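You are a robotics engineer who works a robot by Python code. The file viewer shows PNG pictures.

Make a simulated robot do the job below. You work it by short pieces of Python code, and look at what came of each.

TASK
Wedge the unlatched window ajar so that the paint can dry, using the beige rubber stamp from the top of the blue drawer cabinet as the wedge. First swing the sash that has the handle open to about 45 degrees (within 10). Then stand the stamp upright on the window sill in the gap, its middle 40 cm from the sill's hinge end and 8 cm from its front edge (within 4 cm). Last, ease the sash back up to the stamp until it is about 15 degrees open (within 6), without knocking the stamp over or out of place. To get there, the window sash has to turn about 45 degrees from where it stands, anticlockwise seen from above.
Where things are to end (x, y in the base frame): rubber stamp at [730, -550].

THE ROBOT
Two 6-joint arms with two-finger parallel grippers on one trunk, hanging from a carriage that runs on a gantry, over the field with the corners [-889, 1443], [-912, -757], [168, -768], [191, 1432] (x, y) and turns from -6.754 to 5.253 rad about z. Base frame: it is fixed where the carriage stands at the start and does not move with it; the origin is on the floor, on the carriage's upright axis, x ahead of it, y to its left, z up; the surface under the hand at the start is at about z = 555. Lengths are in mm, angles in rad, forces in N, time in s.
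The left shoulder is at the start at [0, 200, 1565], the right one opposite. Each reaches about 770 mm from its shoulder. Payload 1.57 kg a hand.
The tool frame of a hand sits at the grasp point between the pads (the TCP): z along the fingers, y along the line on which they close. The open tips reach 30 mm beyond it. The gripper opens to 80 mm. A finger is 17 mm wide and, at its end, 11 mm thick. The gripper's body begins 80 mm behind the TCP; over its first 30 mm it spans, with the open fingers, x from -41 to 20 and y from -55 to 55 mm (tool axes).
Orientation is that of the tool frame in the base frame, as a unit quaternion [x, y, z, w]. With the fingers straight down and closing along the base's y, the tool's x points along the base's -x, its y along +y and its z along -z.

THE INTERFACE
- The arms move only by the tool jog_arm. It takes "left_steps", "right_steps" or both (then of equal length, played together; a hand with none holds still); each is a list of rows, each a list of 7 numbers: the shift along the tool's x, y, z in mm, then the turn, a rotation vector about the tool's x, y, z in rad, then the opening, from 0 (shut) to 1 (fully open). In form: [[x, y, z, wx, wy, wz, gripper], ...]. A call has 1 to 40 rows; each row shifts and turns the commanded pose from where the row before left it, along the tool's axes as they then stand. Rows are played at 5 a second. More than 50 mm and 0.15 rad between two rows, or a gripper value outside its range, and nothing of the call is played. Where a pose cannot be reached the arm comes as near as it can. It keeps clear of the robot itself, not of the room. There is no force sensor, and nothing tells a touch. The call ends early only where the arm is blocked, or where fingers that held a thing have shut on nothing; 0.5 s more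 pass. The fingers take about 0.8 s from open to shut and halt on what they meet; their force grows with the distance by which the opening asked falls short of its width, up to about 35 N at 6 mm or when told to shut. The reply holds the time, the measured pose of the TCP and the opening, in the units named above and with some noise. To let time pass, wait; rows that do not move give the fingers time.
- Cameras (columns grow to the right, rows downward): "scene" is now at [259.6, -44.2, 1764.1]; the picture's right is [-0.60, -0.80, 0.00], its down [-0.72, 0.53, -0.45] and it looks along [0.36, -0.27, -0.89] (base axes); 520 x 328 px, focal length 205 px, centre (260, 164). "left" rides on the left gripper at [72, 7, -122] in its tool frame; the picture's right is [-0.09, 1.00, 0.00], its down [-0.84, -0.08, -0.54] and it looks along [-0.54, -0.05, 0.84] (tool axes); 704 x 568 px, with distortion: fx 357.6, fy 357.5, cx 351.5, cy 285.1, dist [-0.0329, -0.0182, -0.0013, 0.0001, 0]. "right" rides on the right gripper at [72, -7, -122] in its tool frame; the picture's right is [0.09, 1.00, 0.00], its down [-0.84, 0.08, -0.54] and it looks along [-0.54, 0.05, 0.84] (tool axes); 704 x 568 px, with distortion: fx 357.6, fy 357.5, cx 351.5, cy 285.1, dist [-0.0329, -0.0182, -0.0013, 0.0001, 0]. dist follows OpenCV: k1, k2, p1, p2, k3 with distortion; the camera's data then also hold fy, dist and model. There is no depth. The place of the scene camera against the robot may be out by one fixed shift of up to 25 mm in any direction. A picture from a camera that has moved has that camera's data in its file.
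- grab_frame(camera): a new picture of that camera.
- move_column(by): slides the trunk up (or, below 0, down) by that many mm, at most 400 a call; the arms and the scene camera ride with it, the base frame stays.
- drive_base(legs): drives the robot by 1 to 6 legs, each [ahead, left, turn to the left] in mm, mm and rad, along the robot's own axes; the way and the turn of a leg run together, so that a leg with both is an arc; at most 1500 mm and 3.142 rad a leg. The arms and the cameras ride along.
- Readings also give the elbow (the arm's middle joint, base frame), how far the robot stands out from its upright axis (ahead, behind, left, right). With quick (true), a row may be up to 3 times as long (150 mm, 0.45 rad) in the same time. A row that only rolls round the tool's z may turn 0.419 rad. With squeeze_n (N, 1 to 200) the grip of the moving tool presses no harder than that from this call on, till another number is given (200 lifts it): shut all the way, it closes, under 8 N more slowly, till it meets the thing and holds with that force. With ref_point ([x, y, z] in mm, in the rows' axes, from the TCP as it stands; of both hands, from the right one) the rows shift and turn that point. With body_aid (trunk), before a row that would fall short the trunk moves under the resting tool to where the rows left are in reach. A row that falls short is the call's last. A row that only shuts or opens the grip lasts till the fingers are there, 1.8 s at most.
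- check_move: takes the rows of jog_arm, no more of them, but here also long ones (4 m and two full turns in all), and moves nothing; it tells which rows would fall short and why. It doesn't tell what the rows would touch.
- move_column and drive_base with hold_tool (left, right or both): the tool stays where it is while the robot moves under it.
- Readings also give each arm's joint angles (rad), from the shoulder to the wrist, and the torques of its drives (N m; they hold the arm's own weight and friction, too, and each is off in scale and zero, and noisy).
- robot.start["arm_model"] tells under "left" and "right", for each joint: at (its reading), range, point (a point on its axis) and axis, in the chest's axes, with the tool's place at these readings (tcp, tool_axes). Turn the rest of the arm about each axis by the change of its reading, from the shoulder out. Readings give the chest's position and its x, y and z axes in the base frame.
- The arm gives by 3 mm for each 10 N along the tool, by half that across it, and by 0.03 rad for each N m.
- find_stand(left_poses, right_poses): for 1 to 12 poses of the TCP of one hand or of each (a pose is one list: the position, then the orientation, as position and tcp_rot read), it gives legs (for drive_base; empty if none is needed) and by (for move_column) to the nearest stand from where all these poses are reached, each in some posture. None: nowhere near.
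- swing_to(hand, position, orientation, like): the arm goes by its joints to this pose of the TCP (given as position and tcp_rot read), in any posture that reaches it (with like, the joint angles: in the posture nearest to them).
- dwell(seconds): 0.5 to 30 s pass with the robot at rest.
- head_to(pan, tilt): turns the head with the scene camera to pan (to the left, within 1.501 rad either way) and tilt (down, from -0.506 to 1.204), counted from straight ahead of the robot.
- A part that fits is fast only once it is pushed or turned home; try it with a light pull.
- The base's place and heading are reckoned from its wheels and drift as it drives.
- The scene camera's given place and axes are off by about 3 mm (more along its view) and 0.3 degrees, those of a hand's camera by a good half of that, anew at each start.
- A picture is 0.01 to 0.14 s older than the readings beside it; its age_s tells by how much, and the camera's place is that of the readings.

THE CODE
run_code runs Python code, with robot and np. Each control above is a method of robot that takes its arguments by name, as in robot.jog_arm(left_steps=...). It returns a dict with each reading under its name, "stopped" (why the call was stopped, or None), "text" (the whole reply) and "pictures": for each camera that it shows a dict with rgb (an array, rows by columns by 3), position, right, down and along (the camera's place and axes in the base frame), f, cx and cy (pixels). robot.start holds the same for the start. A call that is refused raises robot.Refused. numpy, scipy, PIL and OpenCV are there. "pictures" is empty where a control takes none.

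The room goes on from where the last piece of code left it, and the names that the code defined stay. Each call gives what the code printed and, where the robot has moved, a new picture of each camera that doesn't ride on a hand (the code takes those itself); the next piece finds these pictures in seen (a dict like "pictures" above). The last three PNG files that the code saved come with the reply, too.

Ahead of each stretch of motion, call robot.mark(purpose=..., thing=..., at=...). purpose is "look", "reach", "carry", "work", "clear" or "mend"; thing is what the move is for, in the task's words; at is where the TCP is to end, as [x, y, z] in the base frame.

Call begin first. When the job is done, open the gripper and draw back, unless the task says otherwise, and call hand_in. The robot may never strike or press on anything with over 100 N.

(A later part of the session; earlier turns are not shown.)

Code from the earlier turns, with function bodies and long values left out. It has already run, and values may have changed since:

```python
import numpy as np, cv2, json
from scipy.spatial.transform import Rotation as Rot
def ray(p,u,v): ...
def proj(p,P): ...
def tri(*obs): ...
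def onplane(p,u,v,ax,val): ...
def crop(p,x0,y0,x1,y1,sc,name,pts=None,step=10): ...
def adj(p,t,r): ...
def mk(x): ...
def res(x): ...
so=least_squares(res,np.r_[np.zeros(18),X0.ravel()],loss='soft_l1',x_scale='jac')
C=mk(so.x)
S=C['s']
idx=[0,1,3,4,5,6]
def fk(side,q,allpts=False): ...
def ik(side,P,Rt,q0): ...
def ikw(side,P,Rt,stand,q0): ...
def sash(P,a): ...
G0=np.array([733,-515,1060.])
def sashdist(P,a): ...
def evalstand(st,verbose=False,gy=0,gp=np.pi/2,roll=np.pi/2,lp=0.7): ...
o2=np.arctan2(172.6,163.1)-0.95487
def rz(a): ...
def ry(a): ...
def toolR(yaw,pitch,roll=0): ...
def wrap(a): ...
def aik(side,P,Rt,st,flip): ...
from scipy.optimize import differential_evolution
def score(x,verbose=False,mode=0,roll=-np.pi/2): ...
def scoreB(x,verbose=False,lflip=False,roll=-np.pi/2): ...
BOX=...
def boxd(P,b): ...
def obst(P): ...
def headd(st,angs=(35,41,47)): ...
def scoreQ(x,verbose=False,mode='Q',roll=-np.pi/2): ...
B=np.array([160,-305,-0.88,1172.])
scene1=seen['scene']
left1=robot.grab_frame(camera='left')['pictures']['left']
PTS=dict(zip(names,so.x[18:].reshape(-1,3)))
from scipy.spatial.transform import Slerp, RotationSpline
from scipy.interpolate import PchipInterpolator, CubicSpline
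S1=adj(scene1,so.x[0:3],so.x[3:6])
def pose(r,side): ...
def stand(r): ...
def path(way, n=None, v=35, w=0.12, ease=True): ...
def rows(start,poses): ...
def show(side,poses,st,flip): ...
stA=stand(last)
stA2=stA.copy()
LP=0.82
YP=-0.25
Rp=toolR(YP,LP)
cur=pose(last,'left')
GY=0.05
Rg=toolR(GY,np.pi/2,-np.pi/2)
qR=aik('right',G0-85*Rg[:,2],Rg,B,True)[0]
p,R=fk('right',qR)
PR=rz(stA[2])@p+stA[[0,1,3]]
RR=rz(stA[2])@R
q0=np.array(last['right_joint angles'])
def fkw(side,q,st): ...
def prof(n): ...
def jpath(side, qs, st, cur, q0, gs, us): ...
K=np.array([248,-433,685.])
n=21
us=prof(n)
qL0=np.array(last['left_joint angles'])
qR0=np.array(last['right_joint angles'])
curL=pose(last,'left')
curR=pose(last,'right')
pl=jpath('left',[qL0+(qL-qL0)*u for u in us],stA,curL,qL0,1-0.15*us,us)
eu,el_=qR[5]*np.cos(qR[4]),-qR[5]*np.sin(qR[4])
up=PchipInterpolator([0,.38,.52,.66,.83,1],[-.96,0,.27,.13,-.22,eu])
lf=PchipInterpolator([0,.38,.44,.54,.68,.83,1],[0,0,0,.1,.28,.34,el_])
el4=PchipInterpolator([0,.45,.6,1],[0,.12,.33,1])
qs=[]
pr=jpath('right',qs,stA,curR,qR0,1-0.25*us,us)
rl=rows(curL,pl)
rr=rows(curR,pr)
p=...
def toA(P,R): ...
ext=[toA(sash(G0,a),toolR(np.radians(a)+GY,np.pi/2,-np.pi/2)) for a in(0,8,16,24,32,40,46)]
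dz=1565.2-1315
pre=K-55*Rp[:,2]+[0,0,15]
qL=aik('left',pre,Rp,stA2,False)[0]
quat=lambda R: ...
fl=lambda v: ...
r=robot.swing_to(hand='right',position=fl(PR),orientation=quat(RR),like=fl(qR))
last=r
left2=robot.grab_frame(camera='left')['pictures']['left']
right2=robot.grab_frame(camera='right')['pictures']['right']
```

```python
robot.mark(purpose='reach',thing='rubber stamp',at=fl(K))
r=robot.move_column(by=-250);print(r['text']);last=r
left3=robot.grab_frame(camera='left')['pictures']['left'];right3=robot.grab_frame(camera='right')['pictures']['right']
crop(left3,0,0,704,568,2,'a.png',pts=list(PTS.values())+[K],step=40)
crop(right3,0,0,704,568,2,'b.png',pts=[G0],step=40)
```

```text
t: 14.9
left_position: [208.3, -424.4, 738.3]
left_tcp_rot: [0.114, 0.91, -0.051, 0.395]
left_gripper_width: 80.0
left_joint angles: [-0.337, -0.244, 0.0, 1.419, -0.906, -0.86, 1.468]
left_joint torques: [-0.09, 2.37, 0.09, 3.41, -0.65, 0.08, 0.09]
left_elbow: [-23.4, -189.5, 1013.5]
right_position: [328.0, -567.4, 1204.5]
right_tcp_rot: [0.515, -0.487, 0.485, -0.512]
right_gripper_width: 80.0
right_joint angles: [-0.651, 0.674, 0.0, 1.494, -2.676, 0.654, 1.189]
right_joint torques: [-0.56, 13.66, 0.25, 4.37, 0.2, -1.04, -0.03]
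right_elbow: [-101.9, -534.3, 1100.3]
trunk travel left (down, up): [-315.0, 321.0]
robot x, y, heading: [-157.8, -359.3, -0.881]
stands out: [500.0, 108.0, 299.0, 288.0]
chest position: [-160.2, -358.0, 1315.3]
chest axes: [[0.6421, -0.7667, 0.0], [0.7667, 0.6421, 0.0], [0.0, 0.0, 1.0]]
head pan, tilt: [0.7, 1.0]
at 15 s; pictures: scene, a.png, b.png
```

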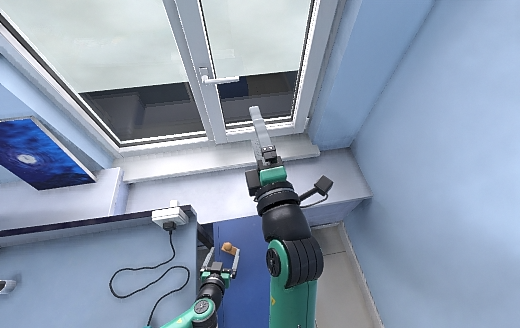

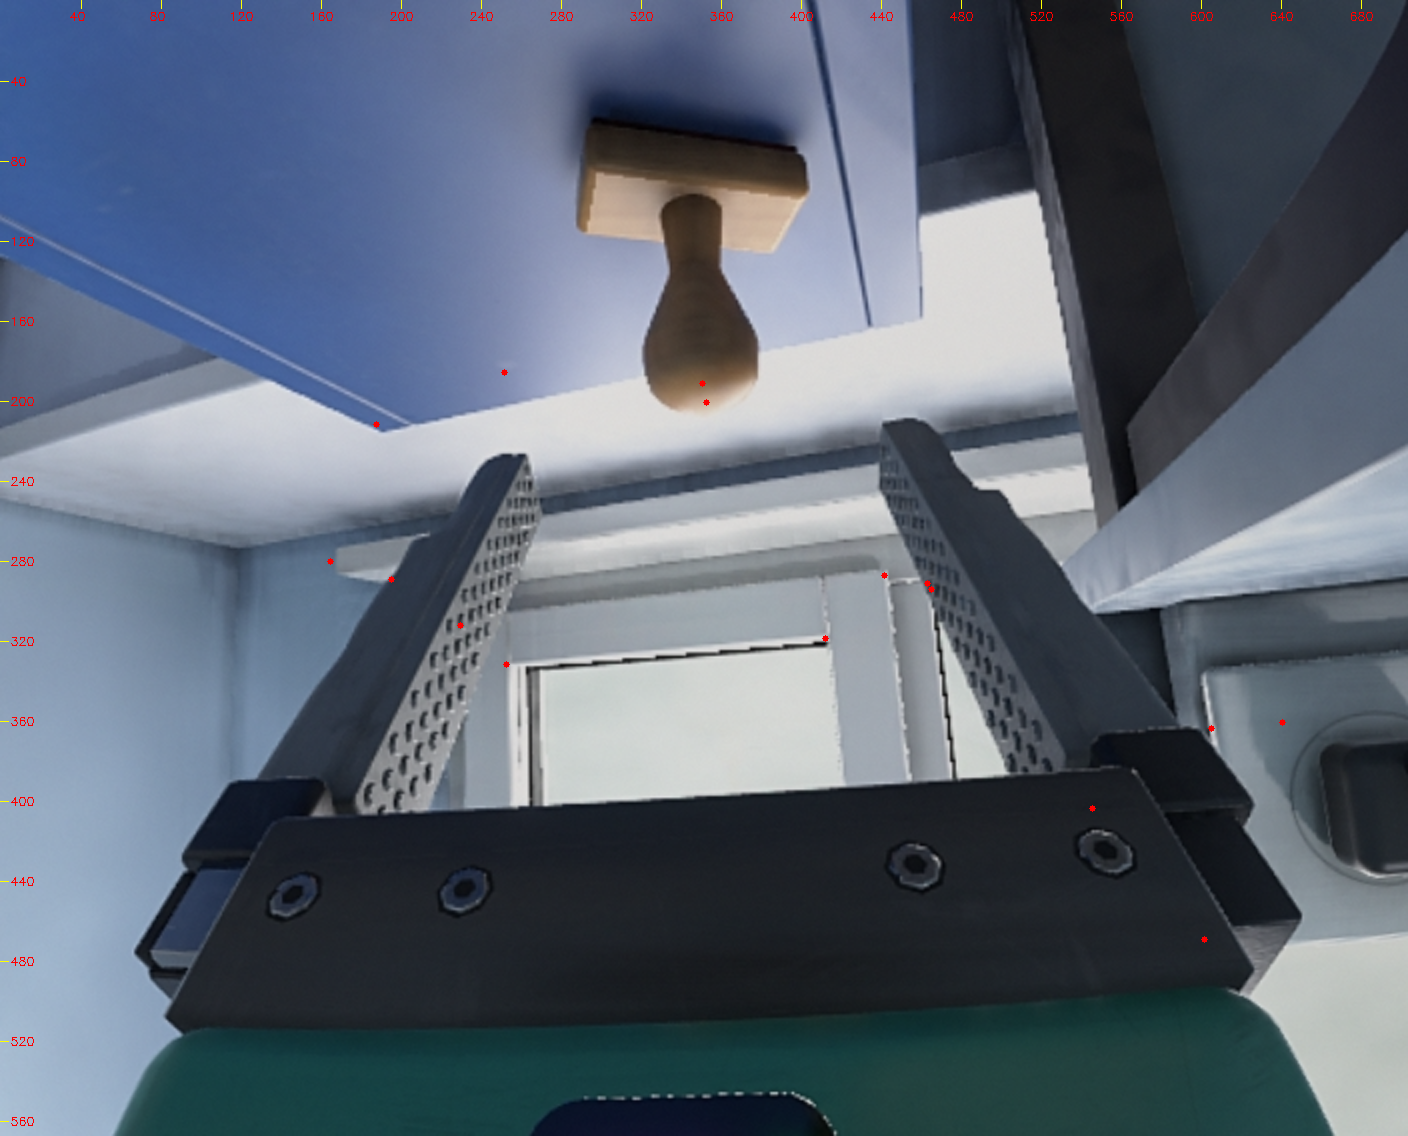

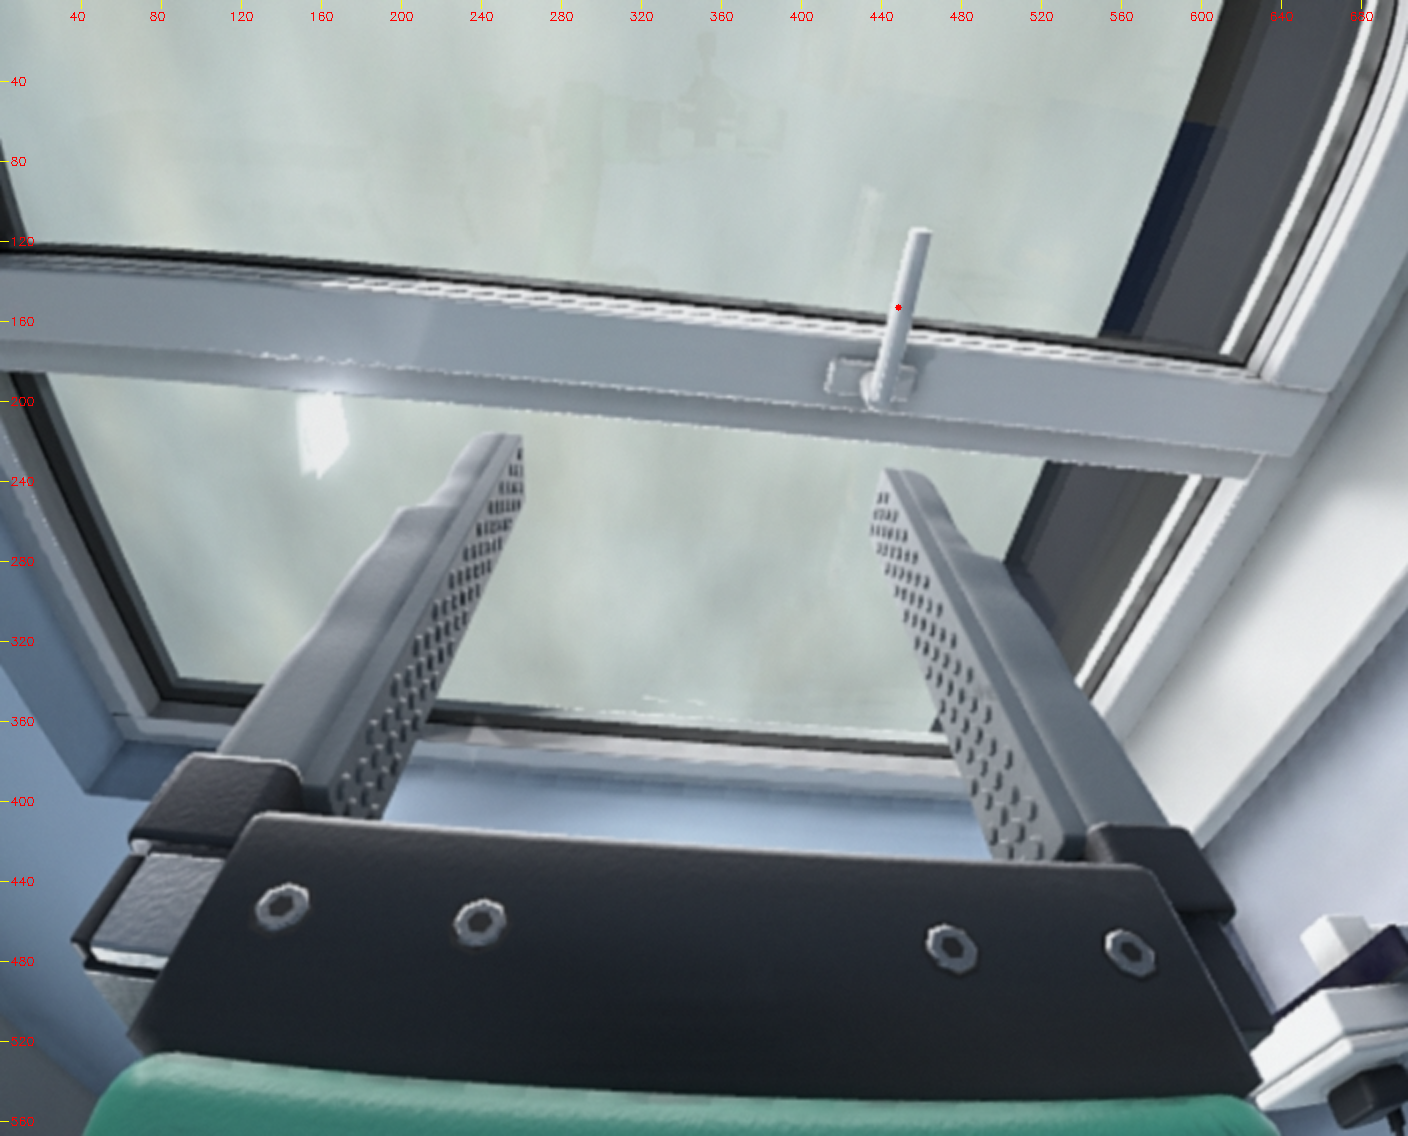

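```python
scene3=seen['scene']
crop(left3,270,40,430,220,6,'a.png')
crop(left1,360,0,450,60,12,'b.png')
print('knob',tri((left1,407.8,18.5),(left3,350.2,177.5)))
print('cab1',tri((left1,373.5,220),(left3,190.5,215.5)))
print('cab2',tri((left1,513,45),(left3,460.5,159.5)))
print('seam1',tri((left1,382.3,209.3),(left3,206.5,212)))
print('seam2',tri((left1,500.5,60),(left3,435,163)))
print('base c',tri((left1,381,46),(left3,290,115)),tri((left1,430,23),(left3,384,125.5)),tri((left1,372.5,18),(left3,297,85)))
print('lever tip',tri((left2,366.5,368.5),(right2,628.5,138),(right3,460,115)))
print('lever root',tri((left2,437,365.5),(right2,589,217),(right3,438.5,201)))
print('sashfree',tri((left2,429,165),(left3,442,284.5),(right3,645,228),(left1,677,259)))
print('sill corner',tri((left2,171,173),(left3,168,286)), 'notch',tri((left2,198.5,184.5),(left3,196,290)))
```

```text
knob (array([ 248.2, -431.7,  677.4]), [1.1, 1.1])
cab1 (array([ 367. , -646.4,  617.1]), [0.9, 0.9])
cab2 (array([ 372. , -369.7,  615.8]), [0.9, 0.9])
seam1 (array([ 367.5, -625.7,  616.9]), [1.2, 1.2])
seam2 (array([ 371.3, -390.4,  614.7]), [1.4, 1.4])
base c (array([ 242.3, -463.8,  633.8]), [0.7, 0.7]) (array([ 273.8, -414.9,  634.1]), [1.4, 1.4]) (array([ 218.3, -447.7,  637.6]), [0.6, 0.6])
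lever tip (array([ 734.2, -566.6, 1055.2]), [3.3, 2.1, 1.8])
lever root (array([ 737.8, -439.7, 1055.3]), [1.2, 1.3, 1.3])
sashfree (array([ 778.7, -416.2,  654.9]), [2.1, 2.3, 2.2, 2.4])
sill corner (array([ 639.4, -950.9,  616.1]), [0.7, 0.7]) notch (array([ 706.6, -936.9,  616.4]), [0.8, 0.8])
at 15 s; pictures: a.png, b.png
```

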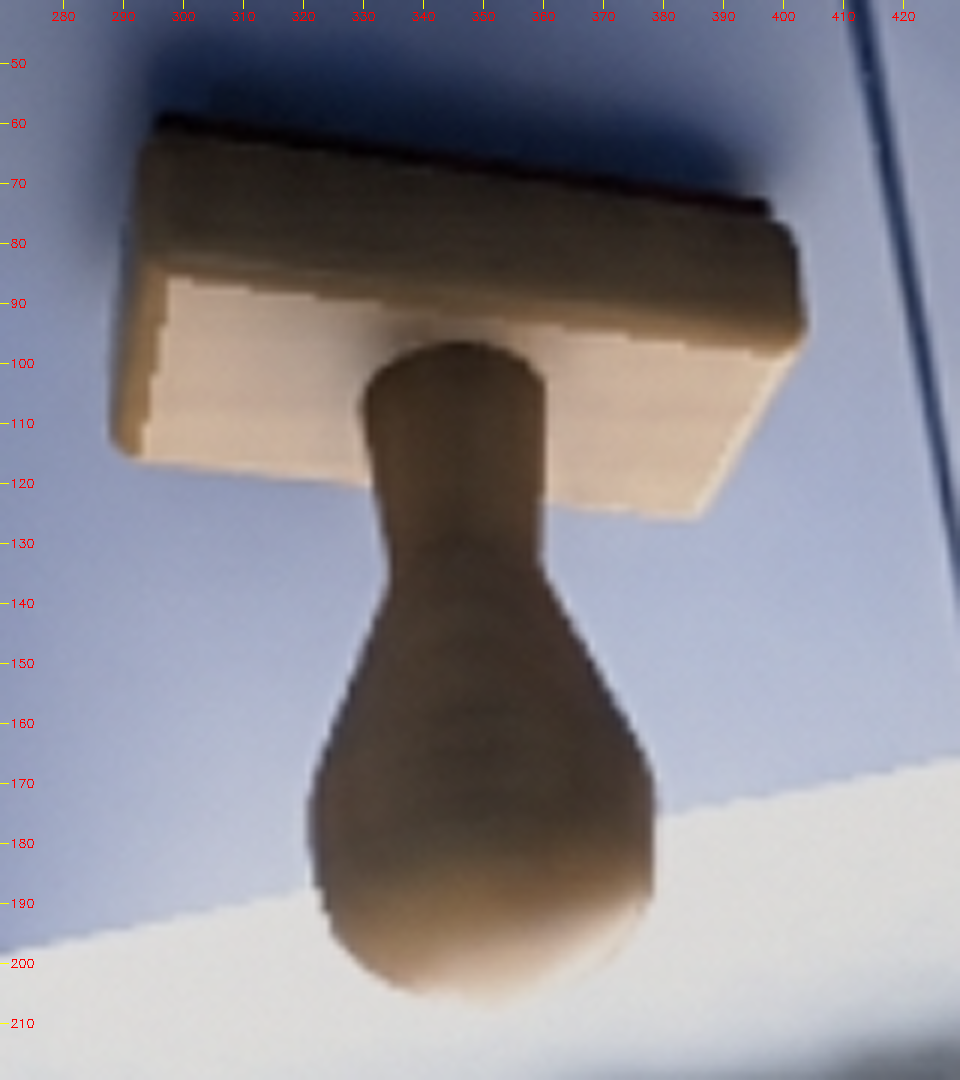

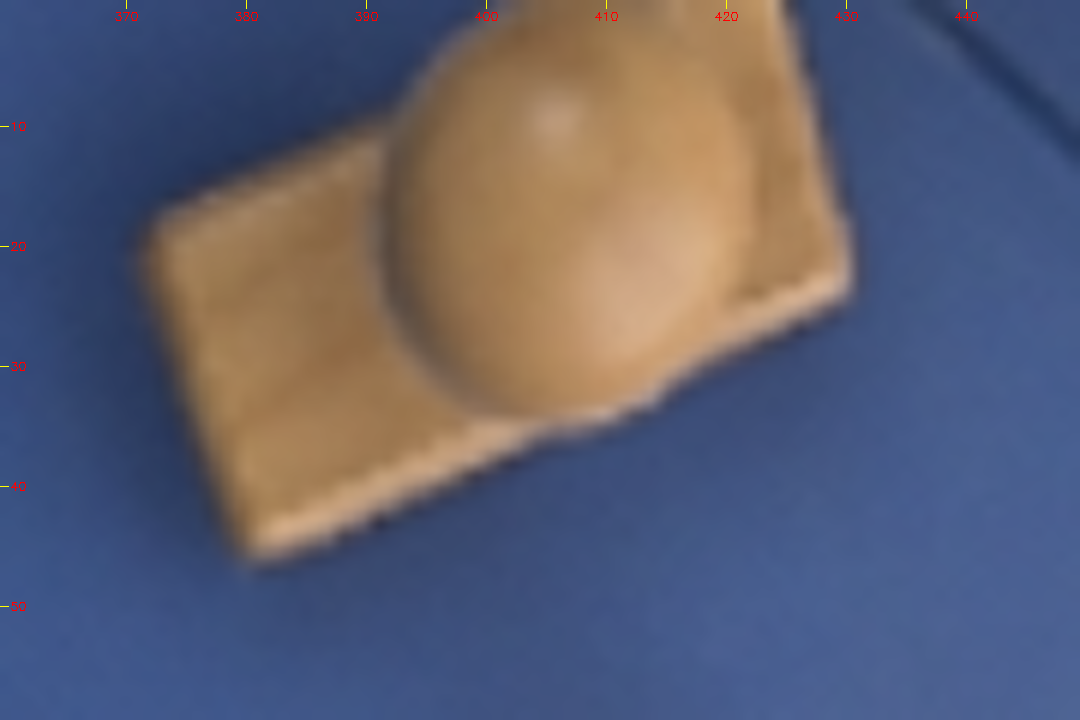

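```python
K=np.array([247.8,-431.9,677.0])
cur=pose(last,'left');pl=path([(*cur,1),(K,Rp,0.62)],n=5)
rl=rows(cur,pl)+[[0,0,0,0,0,0,0]]
show('left',pl,stand(last),False)
ck=robot.check_move(left_steps=rl)['text'];print(ck)
if 'short' not in ck or 'no row' in ck.lower():
    robot.mark(purpose='reach',thing='rubber stamp',at=fl(K))
    r=robot.jog_arm(left_steps=rl,squeeze_n=25);print(r['text']);last=r
    left4=robot.grab_frame(camera='left')['pictures']['left']
    crop(left4,0,0,704,568,2,'a.png',pts=[K],step=40)
```

```text
[ 213. -425.  732.] [-0.32 -0.22  1.37 -0.93 -0.83  1.49] m 0.13 sl 81 el [ -20. -198. 1013.] 253
[ 222. -427.  717.] [-0.28 -0.18  1.26 -0.98 -0.76  1.53] m 0.2 sl 66 el [ -16. -211. 1011.] 251
[ 234. -429.  698.] [-0.22 -0.1   1.08 -1.08 -0.67  1.62] m 0.29 sl 45 el [  -6. -232. 1011.] 251
[ 243. -431.  684.] [-0.18 -0.03  0.92 -1.19 -0.6   1.74] m 0.36 sl 30 el [   4. -250. 1011.] 251
[ 248. -432.  677.] [-0.16  0.01  0.83 -1.27 -0.57  1.81] m 0.39 sl 22 el [  11. -260. 1013.] 253
every row is in reach
t: 17.3
left_position: [249.0, -431.1, 675.9]
left_tcp_rot: [0.114, 0.91, -0.051, 0.396]
left_gripper_width: 30.5
left_joint angles: [-0.154, 0.012, 0.0, 0.817, -1.29, -0.564, 1.833]
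left_joint torques: [-0.53, 4.32, 0.06, 2.6, -0.51, -0.37, 0.07]
left_elbow: [11.6, -263.0, 1012.7]
right_position: [328.5, -567.4, 1204.3]
right_tcp_rot: [0.515, -0.487, 0.485, -0.512]
right_gripper_width: 80.0
right_joint angles: [-0.651, 0.674, 0.0, 1.494, -2.674, 0.653, 1.187]
right_joint torques: [-0.6, 14.33, 0.1, 4.72, 0.11, -0.97, 0.02]
right_elbow: [-104.4, -534.9, 1100.9]
left joints allow a turn about the tool's z of: [4.712, -1.222]
trunk travel left (down, up): [-315.0, 321.0]
robot x, y, heading: [-157.8, -359.3, -0.881]
stands out: [500.0, 94.0, 305.0, 288.0]
chest position: [-160.2, -358.0, 1315.2]
chest axes: [[0.6421, -0.7667, 0.0], [0.7667, 0.6421, 0.0], [0.0, 0.0, 1.0]]
head pan, tilt: [0.7, 1.0]
at 17 s; pictures: scene, a.png
```

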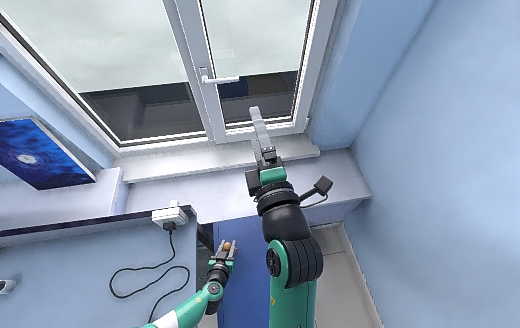

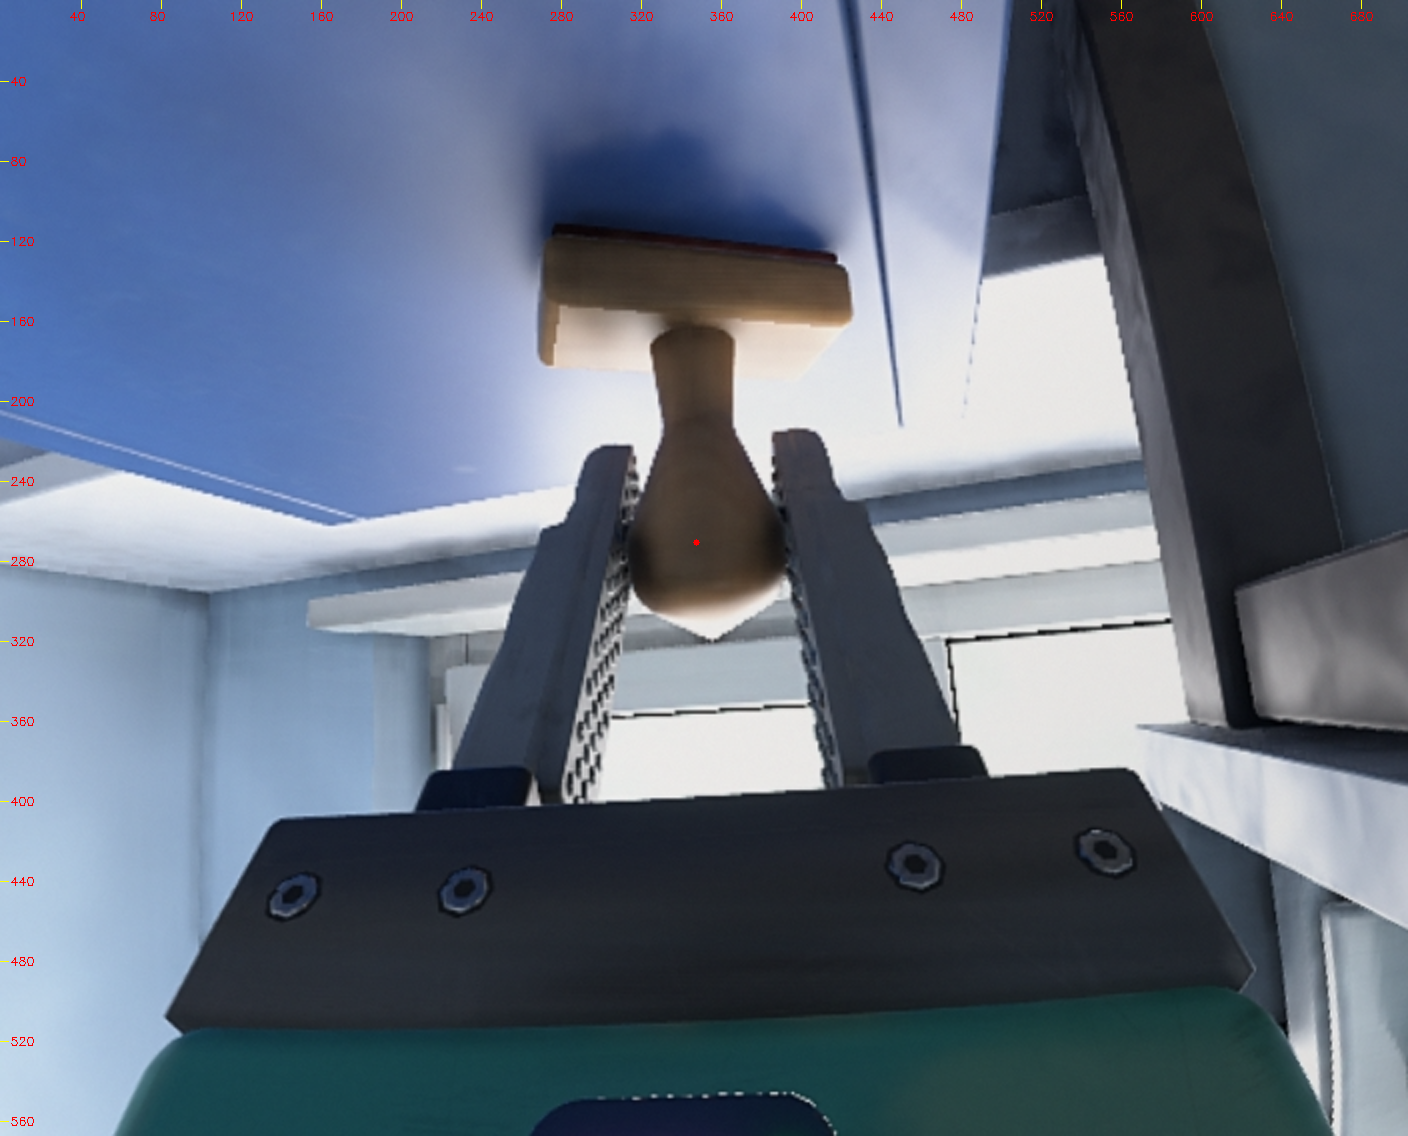

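```python
graspL=pose(last,'left')
def elbowpts(el,W,back=40,rad=32):
    h=(W-el)[:2];yaw=np.arctan2(h[1],h[0]);fp=np.arctan2(np.linalg.norm(h),-(W-el)[2])-o2
    R=toolR(yaw,fp);c=el+33.5*R[:,0]-back*R[:,2]
    return [c+rad*(np.cos(a)*R[:,0]+np.sin(a)*R[:,1]) for a in np.linspace(0,2*np.pi,12,endpoint=False)]
el=np.array([213.6,-326.6,1385.8]);W=np.array([362.1,-412.9,1225.5]);ax=np.array([.5083,.8612,0])
ring=lambda el,ax,r,h:[el+h*ax+r*(np.cos(a)*np.cross(ax,[0,0,1])+np.sin(a)*np.array([0,0,1])) for a in np.linspace(0,2*np.pi,24,endpoint=False)]
crop(S,320,130,480,260,8,'a.png',pts=elbowpts(el,W,10,30)+ring(el,ax,35,33))
el=np.array([151.7,-420.2,1387.9]);W=np.array([262.9,-552.8,1223.8]);ax=np.array([-.7667,-.6421,0])
crop(S1,130,180,290,310,8,'b.png',pts=elbowpts(el,W,10,30)+ring(el,ax,35,33))
S3=adj(scene3,so.x[0:3],so.x[3:6])
crop(S3,130,180,290,310,8,'c.png',pts=list(PTS.values()))
print('sock',tri((left2,547,126),(right3,626,535)),tri((left2,547,126),(C['r'],496,191)),tri((left2,665,104),(C['r'],601,204)))
```

```text
sock (array([ 321.4, -305.3,  899.7]), [20.2, 20.2]) (array([ 364.6, -303. ,  856.2]), [0.1, 0.1]) (array([ 365.7, -217.1,  855.9]), [0.7, 0.7])
at 17 s; pictures: a.png, b.png, c.png
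```

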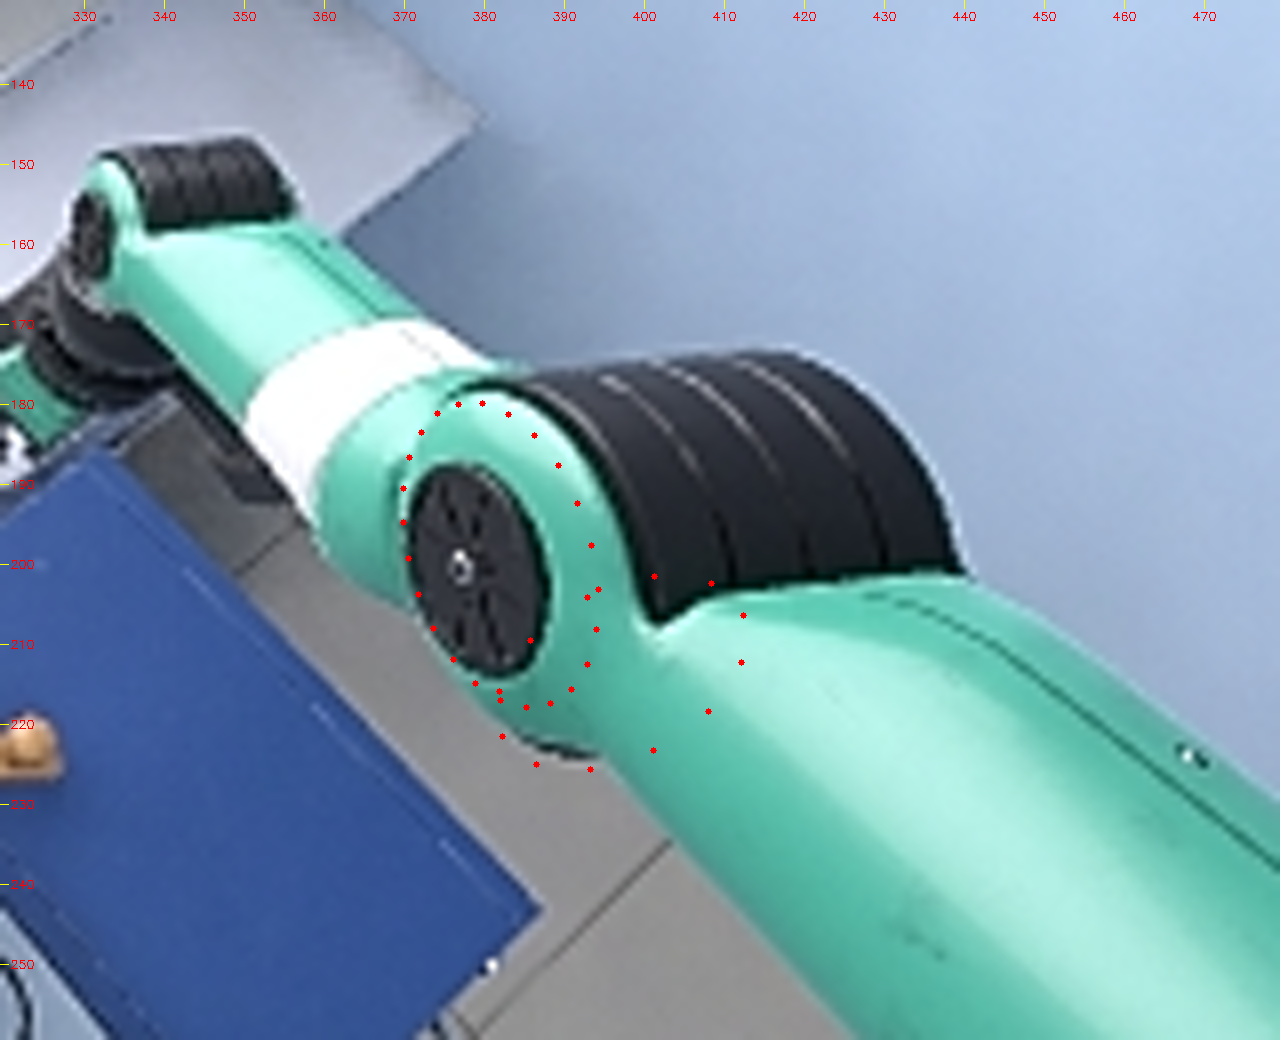

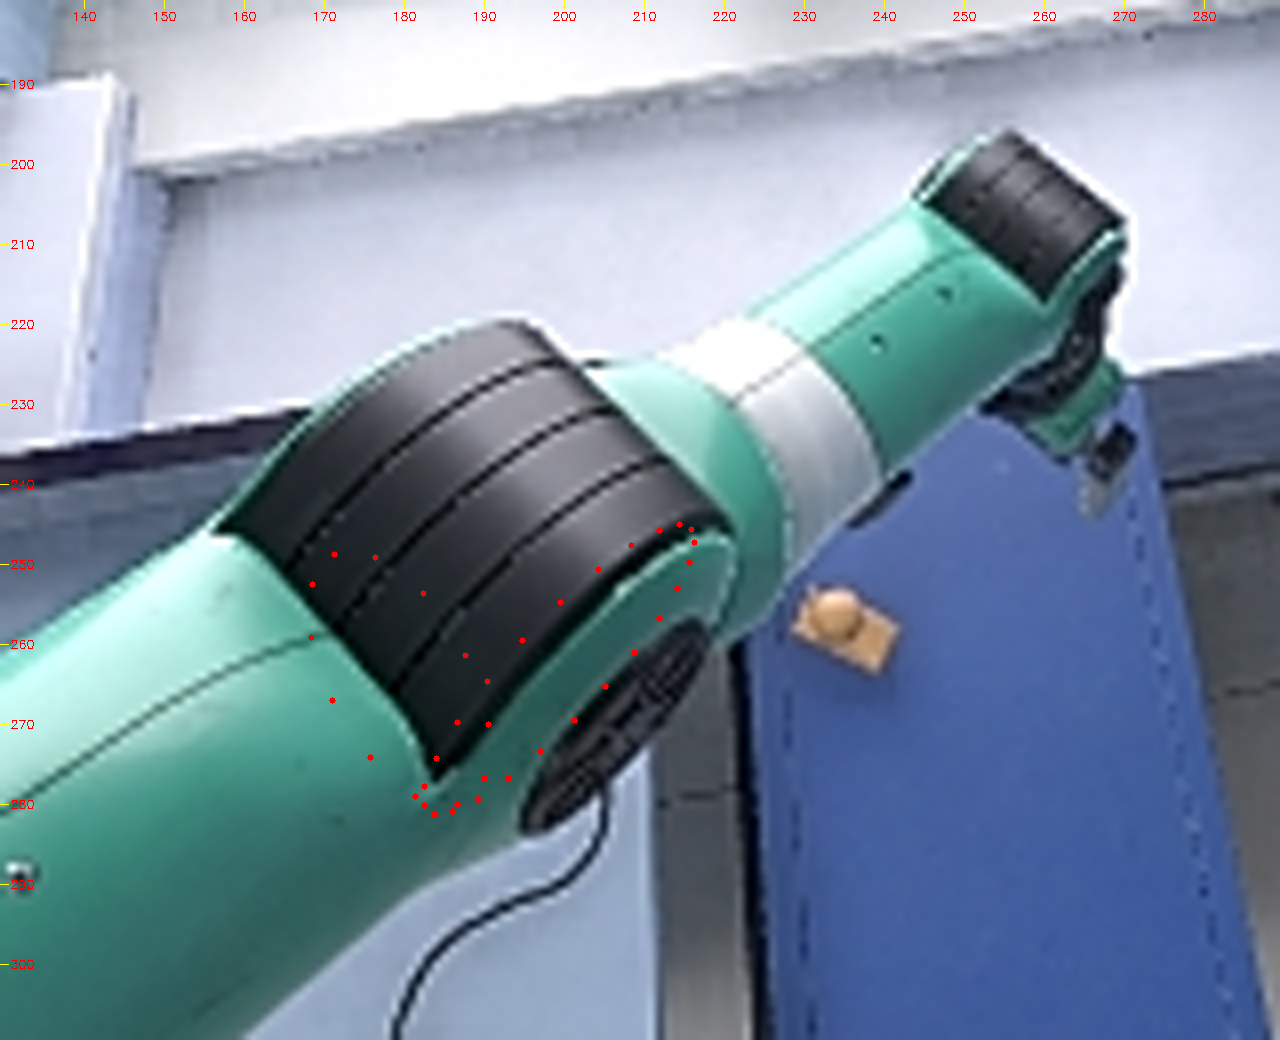

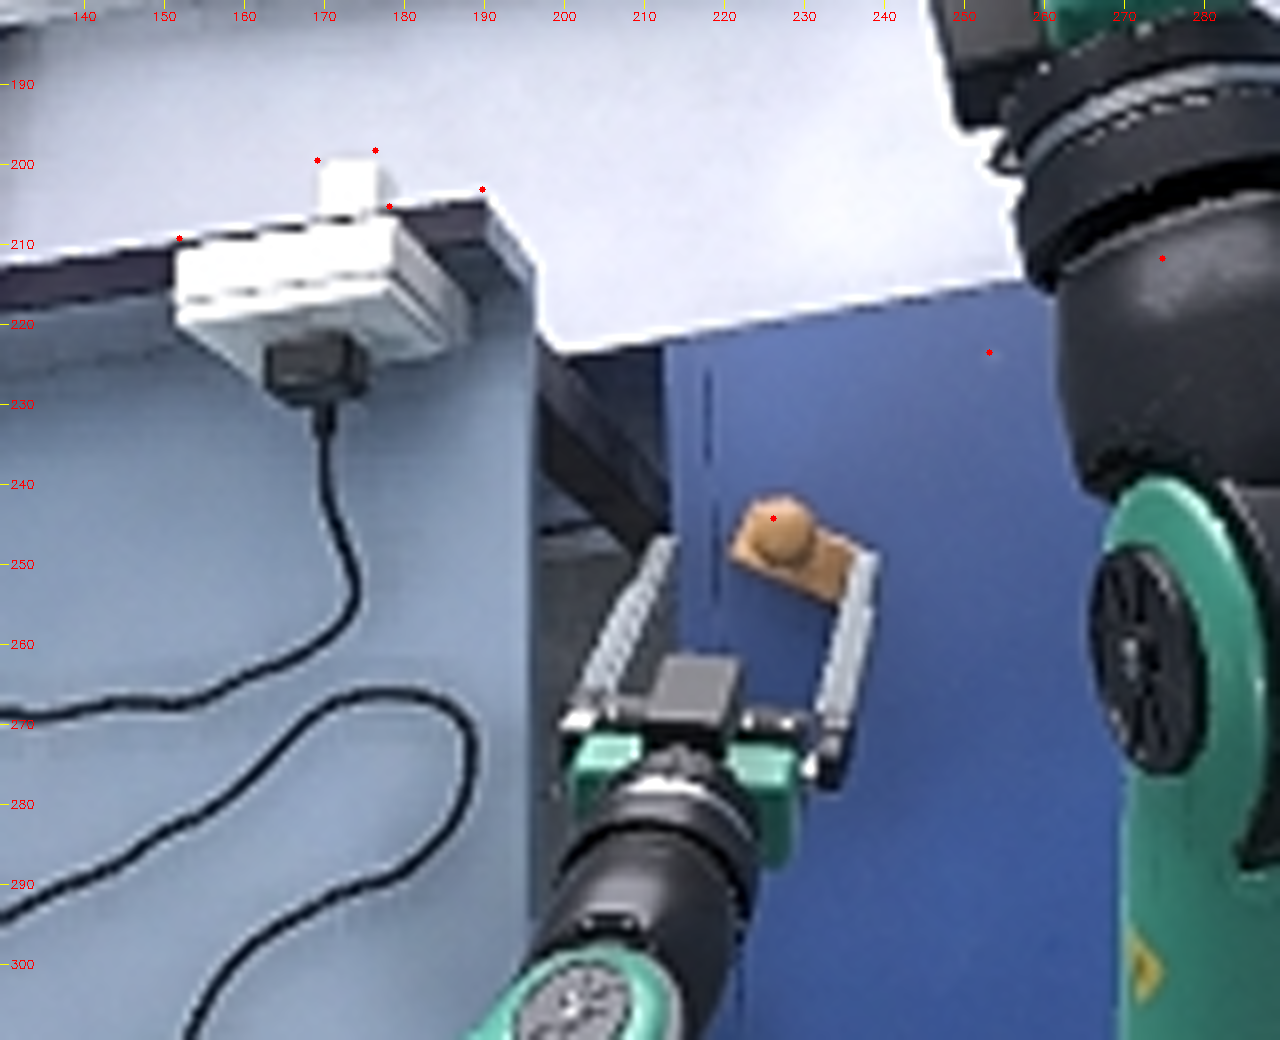

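```python
BOX['socket']=([325,-305,757],[366,-217,858])
H=np.array([768,-896,0.]);G0=np.array([735,-505,1055.])
def sashdist(P,a):
    p=sash(P,-a); dx=max(775-p[0],0,p[0]-845); dy=max(-890-p[1],0,p[1]+416); return np.hypot(dx,dy)
def elclear(pts): return min(min(obst(p) for p in elbowpts(pts[1],pts[2],15,35)[::2]),obst(pts[1])-52)
def scoreB(x,verbose=False):
    st=x[:4];gy,yplace,wy,wyaw=x[4:8];ms=[]
    for a,back in((0,65),(0,5),(8,5),(15,5),(46,5),(15,70)):
        R=toolR(np.radians(a)+gy,np.pi/2,-np.pi/2)
        q,m,sl,pts=aik('right',sash(G0,a)-back*R[:,2],R,st,True);ms+=[m,sl/70,q[5],-q[4]]
        if verbose: print('R',a,back,q[idx].round(2),round(m,2),round(sl),pts[1].round(),pts[2].round())
    for P,y in(([730,-550,672],yplace),([728,-545,715],yplace),([720,(wy-545)/2,730],(yplace+wyaw)/2),([710,wy,735],wyaw)):
        q,m,sl,pts=aik('left',P,toolR(y,LP),st,False);ms+=[m+.05,sl/70]
        d=min(sashdist(pts[1]+(pts[2]-pts[1])*t,46) for t in (0,.3,.6,1));ms.append((d-60)/200)
        e=elclear(pts);ms.append(e/140)
        if verbose: print('L',np.round(P),q[idx].round(2),round(m,2),round(sl),pts[1].round(),pts[2].round(),round(d),round(e))
    ms.append((headd(st)-120)/200)
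    if verbose: print('head',headd(st))
    return -min(ms)
for seed in(1,2):
    r=differential_evolution(scoreB,[(140,163),(-520,-300),(-1.3,-0.8),(1200,1300),(0,.25),(-1.1,-.4),(-325,-200),(-.4,.4)],maxiter=100,popsize=6,seed=seed,polish=False,tol=1e-4)
    print(r.x.round(2).tolist(),r.fun);scoreB(r.x,True)
```

```text
[162.96, -484.65, -0.89, 1213.82, 0.25, -0.72, -323.65, 0.13] -0.16451942351525844
R 0 65 [-0.96  0.68  1.27 -2.7   0.41  1.16] 0.16 68 [ 224. -594.  999.] [ 454. -577. 1055.]
R 0 5 [-0.98  0.97  0.67 -2.    0.17  0.44] 0.63 12 [ 276. -585. 1072.] [ 512. -562. 1055.]
R 8 5 [-0.91  0.73  1.17 -2.27  0.49  0.76] 0.59 55 [ 235. -606. 1010.] [ 468. -601. 1055.]
R 15 5 [-0.82  0.61  1.41 -2.15  0.71  0.71] 0.71 86 [ 208. -624.  984.] [ 434. -639. 1055.]
R 46 5 [-0.28  0.57  1.48 -1.53  1.65  0.48] 0.36 97 [ 166. -720.  977.] [ 350. -848. 1055.]
R 15 70 [-0.72  0.44  1.71 -2.17  0.86  0.81] 0.69 135 [ 166. -636.  954.] [ 378. -671. 1055.]
L [ 730 -550  672] [ 0.61  0.16  1.14  0.57 -0.61 -0.8 ] 0.35 51 [ 397. -381.  920.] [ 606. -442.  825.] 101 45
L [ 728 -545  715] [ 0.62  0.1   1.41  0.46 -0.8  -0.65] 0.16 87 [ 380. -376.  916.] [ 604. -437.  868.] 102 38
L [ 720. -434.  730.] [ 0.77 -0.08  1.68  0.18 -0.8  -0.25] 0.16 130 [ 328. -360.  909.] [ 563. -387.  883.] 131 23
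L [ 710. -324.  735.] [ 0.95 -0.13  1.76 -0.07 -0.81  0.1 ] 0.15 144 [ 311. -359.  909.] [ 547. -345.  888.] 158 24
head 152.9038847030517
[162.94, -484.76, -0.89, 1213.66, 0.25, -0.66, -319.92, 0.15] -0.16391429569036972
R 0 65 [-0.96  0.68  1.27 -2.7   0.41  1.16] 0.16 68 [ 224. -594.  999.] [ 454. -577. 1055.]
R 0 5 [-0.98  0.98  0.67 -2.    0.17  0.44] 0.63 11 [ 276. -585. 1072.] [ 512. -562. 1055.]
R 8 5 [-0.91  0.73  1.17 -2.27  0.49  0.76] 0.59 55 [ 235. -606. 1010.] [ 468. -601. 1055.]
R 15 5 [-0.82  0.61  1.41 -2.15  0.71  0.72] 0.71 86 [ 208. -624.  984.] [ 434. -639. 1055.]
R 46 5 [-0.28  0.57  1.48 -1.53  1.65  0.48] 0.36 97 [ 166. -720.  977.] [ 350. -848. 1055.]
R 15 70 [-0.73  0.44  1.71 -2.17  0.86  0.81] 0.69 135 [ 166. -636.  954.] [ 378. -671. 1055.]
L [ 730 -550  672] [ 0.58  0.15  1.16  0.48 -0.57 -0.66] 0.39 54 [ 392. -383.  919.] [ 600. -449.  825.] 94 44
L [ 728 -545  715] [ 0.59  0.09  1.43  0.39 -0.77 -0.54] 0.19 89 [ 375. -376.  915.] [ 598. -444.  868.] 96 38
L [ 720. -432.  730.] [ 0.76 -0.08  1.68  0.13 -0.79 -0.18] 0.17 131 [ 327. -360.  909.] [ 561. -390.  883.] 129 23
L [ 710. -320.  735.] [ 0.95 -0.13  1.76 -0.08 -0.81  0.11] 0.15 144 [ 311. -359.  909.] [ 547. -344.  888.] 159 24
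head 153.11397184882895
at 17 s; pictures: none, as the robot has not moved
```

```python
def rep(st,gy,yplace=-.7,wy=-320,wyaw=.1):
    R=toolR(gy,np.pi/2,-np.pi/2);q,m,sl,pts=aik('right',G0-6*R[:,2],R,st,True)
    ms=[]
    for a in range(0,47,3):
        R=toolR(np.radians(a)+gy,np.pi/2,-np.pi/2);ms.append(aik('right',sash(G0,a)-6*R[:,2],R,st,True)[1])
    o=[]
    for P,y in(([730,-550,672],yplace),([728,-545,715],yplace),([720,(wy-545)/2,725],(yplace+wyaw)/2),([715,wy,730],wyaw)):
        q2,m2,sl2,p2=aik('left',P,toolR(y,LP),st,False);o.append((round(m2,2),round(sl2),round(elclear(p2)),round(min(sashdist(p2[1]+(p2[2]-p2[1])*t,45) for t in (0,.3,.6,1)))))
    print(st,gy,'R0',q[[4,5]].round(2),'sl',round(sl),'minm',round(min(ms),2),'head',round(headd(st,(45,))),'L',[tuple(map(float,x)) for x in o])
for by in(-490,-510,-530):
    for th,cz in((-.85,1235),(-.9,1222),(-.95,1205)):
        rep([165,by,th,cz],0.3)
```

```text
[165, -490, -0.85, 1235] 0.3 R0 [-1.6  0.2] sl 9 minm 0.35 head 163 L [(0.46, 34.0, 66.0, 92.0), (0.26, 70.0, 50.0, 93.0), (0.27, 107.0, 34.0, 128.0), (0.27, 118.0, 38.0, 159.0)]
[165, -490, -0.9, 1222] 0.3 R0 [-1.66  0.22] sl 8 minm 0.35 head 173 L [(0.38, 49.0, 53.0, 90.0), (0.19, 85.0, 44.0, 91.0), (0.2, 122.0, 33.0, 126.0), (0.21, 132.0, 34.0, 156.0)]
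[165, -490, -0.95, 1205] 0.3 R0 [-1.78  0.24] sl 8 minm 0.34 head 183 L [(0.29, 67.0, 45.0, 87.0), (0.11, 103.0, 39.0, 89.0), (0.13, 140.0, 29.0, 123.0), (0.14, 149.0, 31.0, 152.0)]
[165, -510, -0.85, 1235] 0.3 R0 [-1.46  0.16] sl 7 minm 0.39 head 174 L [(0.42, 37.0, 73.0, 87.0), (0.22, 73.0, 61.0, 87.0), (0.25, 108.0, 50.0, 121.0), (0.26, 117.0, 50.0, 151.0)]
[165, -510, -0.9, 1222] 0.3 R0 [-1.55  0.18] sl 6 minm 0.38 head 184 L [(0.34, 52.0, 65.0, 84.0), (0.16, 88.0, 60.0, 85.0), (0.18, 122.0, 48.0, 118.0), (0.2, 130.0, 48.0, 148.0)]
[165, -510, -0.95, 1205] 0.3 R0 [-1.73  0.2 ] sl 6 minm 0.38 head 194 L [(0.25, 70.0, 54.0, 81.0), (0.07, 105.0, 49.0, 83.0), (0.1, 140.0, 46.0, 115.0), (0.13, 146.0, 48.0, 144.0)]
[165, -530, -0.85, 1235] 0.3 R0 [-1.13  0.14] sl 4 minm 0.43 head 188 L [(0.37, 39.0, 84.0, 81.0), (0.19, 75.0, 75.0, 81.0), (0.22, 108.0, 66.0, 114.0), (0.25, 114.0, 64.0, 144.0)]
[165, -530, -0.9, 1222] 0.3 R0 [-1.27  0.15] sl 4 minm 0.42 head 198 L [(0.3, 54.0, 78.0, 78.0), (0.12, 90.0, 71.0, 79.0), (0.15, 122.0, 64.0, 111.0), (0.19, 127.0, 64.0, 140.0)]
[165, -530, -0.95, 1205] 0.3 R0 [-1.55  0.16] sl 4 minm 0.41 head 208 L [(0.21, 72.0, 67.0, 75.0), (0.04, 107.0, 63.0, 76.0), (0.07, 139.0, 65.0, 107.0), (0.11, 143.0, 65.0, 136.0)]
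at 17 s; pictures: none, as the robot has not moved
```

```python
B=np.array([164,-505,-0.80,1235.]);GY=0.3;rep(list(B),GY)
stA=stand(last)
def toA(P,R): return (rz(stA[2]-B[2])@(np.array(P)-B[[0,1,3]])+stA[[0,1,3]],rz(stA[2]-B[2])@R)
Wt=toA([705,-320,880],toolR(0.1,1.15))
Rpre=toolR(GY+0.04,1.68,-np.pi/2);Pre=toA(G0-80*Rpre[:,2],Rpre)
curL=pose(last,'left');curR=pose(last,'right')
n=13
pl=path([(*curL,0),(curL[0]+[2,0,45],toolR(-.25,.85),0),([300,-405,835],toolR(-.33,1.04),0),([345,-345,935],toolR(-.25,1.15),0),(*Wt,0)],n=n)
pr=path([(*curR,1),(*Pre,0.7)],n=n)
show('left',pl,stA,False);show('right',pr,stA,True)
# outline of gripper, camera and stamp in the tool frame
stampT=[graspL[1].T@(np.array([248,-432,616])+rz(1.0)@[a,b,0]-graspL[0]) for a in(-31,31) for b in(-16,16)]
HAND=[[x,y,z] for x in(-41,20) for y in(-55,55) for z in(-80,-130)]+[[72+x,7+y,-122+z] for x in(-25,25) for y in(-25,25) for z in(-25,25)]+[[x,y,-190] for x,y in((45,0),(0,45),(0,-45),(75,0))]
for p,R,g in pl: print(p.round(),round(min(obst(p+R@np.array(h)) for h in HAND)),round(min(obst(p+R@h) for h in stampT)))
rl=rows(curL,pl);rr=rows(curR,pr)
print(max(np.linalg.norm(x[:3]) for x in rl),max(np.linalg.norm(x[3:6]) for x in rl))
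print(robot.check_move(left_steps=rl,right_steps=rr)['text'])
```

```text
[np.float64(164.0), np.float64(-505.0), np.float64(-0.8), np.float64(1235.0)] 0.3 R0 [-1.79  0.16] sl 12 minm 0.39 head 162 L [(0.46, 30.0, 72.0, 90.0), (0.25, 66.0, 56.0, 90.0), (0.26, 103.0, 40.0, 125.0), (0.27, 113.0, 42.0, 156.0)]
[ 249. -431.  690.] [-0.16 -0.04  0.96 -1.17 -0.6   1.69] m 0.36 sl 33 el [   3. -247. 1011.] 251
[ 251. -431.  719.] [-0.16 -0.12  1.19 -1.02 -0.67  1.5 ] m 0.29 sl 58 el [  -9. -226. 1011.] 251
[ 260. -428.  756.] [-0.13 -0.2   1.4  -0.97 -0.69  1.35] m 0.27 sl 85 el [ -22. -206. 1012.] 252
[ 277. -419.  791.] [-0.02 -0.26  1.56 -0.9  -0.63  1.16] m 0.33 sl 111 el [ -35. -194. 1014.] 254
[ 296. -408.  826.] [ 0.1  -0.3   1.7  -0.77 -0.56  0.94] m 0.4 sl 133 el [ -48. -190. 1016.] 256
[ 310. -395.  861.] [ 0.19 -0.33  1.84 -0.63 -0.57  0.73] m 0.39 sl 158 el [ -58. -189. 1018.] 258
[ 325. -378.  898.] [ 0.29 -0.34  1.98 -0.47 -0.61  0.53] m 0.35 sl 186 el [ -66. -192. 1019.] 259
[ 339. -356.  927.] [ 0.41 -0.35  2.07 -0.31 -0.62  0.34] m 0.34 sl 206 el [ -71. -198. 1019.] 259
[ 352. -331.  941.] [ 0.52 -0.34  2.11 -0.22 -0.64  0.24] m 0.32 sl 213 el [ -71. -206. 1018.] 258
[ 366. -299.  951.] [ 0.63 -0.31  2.13 -0.16 -0.68  0.17] m 0.28 sl 219 el [ -67. -215. 1017.] 257
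[ 379. -261.  957.] [ 0.77 -0.29  2.14 -0.07 -0.71  0.07] m 0.25 sl 220 el [ -60. -224. 1015.] 255
[ 388. -229.  960.] [ 0.88 -0.26  2.13  0.01 -0.72 -0.01] m 0.24 sl 217 el [ -51. -230. 1014.] 254
[ 393. -213.  960.] [ 0.93 -0.24  2.12  0.04 -0.73 -0.04] m 0.23 sl 215 el [ -46. -232. 1013.] 253
[ 329. -563. 1202.] [-0.66  0.67  1.5  -2.68  0.65  1.19] m 0.19 sl 101 el [-104. -531. 1098.] 392
[ 329. -553. 1197.] [-0.68  0.65  1.49 -2.66  0.63  1.17] m 0.2 sl 100 el [-107. -528. 1095.] 388
[ 329. -540. 1190.] [-0.7   0.64  1.48 -2.64  0.59  1.15] m 0.22 sl 98 el [-109. -523. 1092.] 383
[ 330. -527. 1183.] [-0.72  0.62  1.47 -2.61  0.56  1.12] m 0.25 sl 96 el [-112. -518. 1089.] 378
[ 330. -514. 1176.] [-0.74  0.61  1.45 -2.58  0.52  1.09] m 0.28 sl 93 el [-114. -513. 1086.] 373
[ 330. -501. 1169.] [-0.76  0.6   1.43 -2.54  0.48  1.04] m 0.32 sl 90 el [-116. -509. 1084.] 369
[ 331. -488. 1162.] [-0.78  0.59  1.41 -2.5   0.45  0.99] m 0.36 sl 86 el [-118. -504. 1082.] 365
[ 331. -475. 1155.] [-0.8   0.58  1.38 -2.44  0.41  0.93] m 0.42 sl 83 el [-119. -500. 1081.] 362
[ 331. -461. 1148.] [-0.82  0.58  1.35 -2.37  0.38  0.86] m 0.49 sl 78 el [-120. -496. 1080.] 360
[ 332. -448. 1141.] [-0.84  0.58  1.31 -2.28  0.34  0.77] m 0.58 sl 73 el [-120. -492. 1079.] 357
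[ 332. -435. 1134.] [-0.87  0.58  1.27 -2.17  0.31  0.65] m 0.69 sl 68 el [-120. -488. 1079.] 355
[ 332. -426. 1129.] [-0.88  0.58  1.24 -2.07  0.29  0.54] m 0.79 sl 64 el [-120. -485. 1080.] 354
[ 333. -421. 1126.] [-0.89  0.58  1.23 -2.01  0.28  0.49] m 0.85 sl 62 el [-120. -483. 1080.] 354
[ 249. -431.  690.] 19 111
[ 251. -431.  719.] 25 89
[ 260. -428.  756.] 20 68
[ 277. -419.  791.] 18 56
[ 296. -408.  826.] 33 47
[ 310. -395.  861.] 63 48
[ 325. -378.  898.] 85 31
[ 339. -356.  927.] 99 24
[ 352. -331.  941.] 98 25
[ 366. -299.  951.] 93 33
[ 379. -261.  957.] 88 35
[ 388. -229.  960.] 84 41
[ 393. -213.  960.] 80 44
43.576930434015374 0.07613099597423456
every row is in reach
at 17 s; pictures: scene
```

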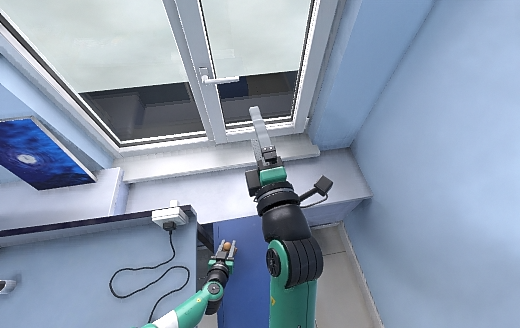

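```python
n=14
Wt=toA([705,-320,885],toolR(0.1,1.16))
pl=path([(*curL,0),(curL[0]+[2,-1,45],toolR(-.25,.85),0),([295,-430,840],toolR(-.33,1.05),0),([340,-365,945],toolR(-.25,1.16),0),(*Wt,0)],n=n)
pr=path([(*curR,1),(*Pre,0.7)],n=n)
print([(round(aik('left',p,R,stA,False)[1],2),round(min(obst(p+R@np.array(h)) for h in HAND)),round(min(obst(p+R@h) for h in stampT))) for p,R,g in pl])
rl=rows(curL,pl);rr=rows(curR,pr)
ck=robot.check_move(left_steps=rl,right_steps=rr)['text'];print(ck)
if 'every row' in ck:
    robot.mark(purpose='carry',thing='rubber stamp',at=[730,-550,675])
    r=robot.jog_arm(left_steps=rl,right_steps=rr);print(r['text']);last=r
    left5=robot.grab_frame(camera='left')['pictures']['left'];right5=robot.grab_frame(camera='right')['pictures']['right']
    crop(left5,0,0,704,568,2,'a.png',step=40);crop(right5,0,0,704,568,2,'b.png',pts=[G0],step=40)
```

```text
[(np.float64(0.36), 19, 112), (np.float64(0.29), 26, 91), (np.float64(0.26), 24, 72), (np.float64(0.27), 30, 68), (np.float64(0.31), 43, 69), (np.float64(0.29), 67, 77), (np.float64(0.26), 96, 59), (np.float64(0.25), 106, 54), (np.float64(0.28), 107, 40), (np.float64(0.26), 101, 38), (np.float64(0.25), 96, 41), (np.float64(0.24), 91, 41), (np.float64(0.23), 86, 46), (np.float64(0.23), 82, 48)]
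every row is in reach
t: 20.8
left_position: [392.7, -214.3, 968.6]
left_tcp_rot: [-0.01, 0.836, 0.009, 0.548]
left_gripper_width: 30.5
left_joint angles: [0.925, -0.239, 0.0, 2.138, 0.033, -0.74, -0.038]
left_joint torques: [-0.26, 3.63, 0.09, 4.92, -0.01, 0.89, 0.03]
left_elbow: [-47.2, -230.5, 1013.6]
right_position: [334.3, -421.6, 1125.0]
right_tcp_rot: [-0.528, 0.404, -0.452, 0.595]
right_gripper_width: 55.0
right_joint angles: [-0.885, 0.585, 0.0, 1.199, -1.909, 0.272, 0.384]
right_joint torques: [-0.32, 14.02, 0.28, 5.5, 0.13, -0.38, 0.04]
right_elbow: [-119.6, -483.5, 1079.6]
left joints allow a turn about the tool's z of: [2.967, -2.967]
right joints allow a turn about the tool's z of: [2.618, -3.491]
trunk travel left (down, up): [-315.0, 321.0]
robot x, y, heading: [-157.8, -359.3, -0.881]
stands out: [399.0, 94.0, 557.0, 288.0]
chest position: [-160.3, -358.0, 1315.2]
chest axes: [[0.6421, -0.7667, 0.0], [0.7667, 0.6421, 0.0], [0.0, 0.0, 1.0]]
head pan, tilt: [0.7, 1.0]
at 21 s; pictures: scene, a.png, b.png
```

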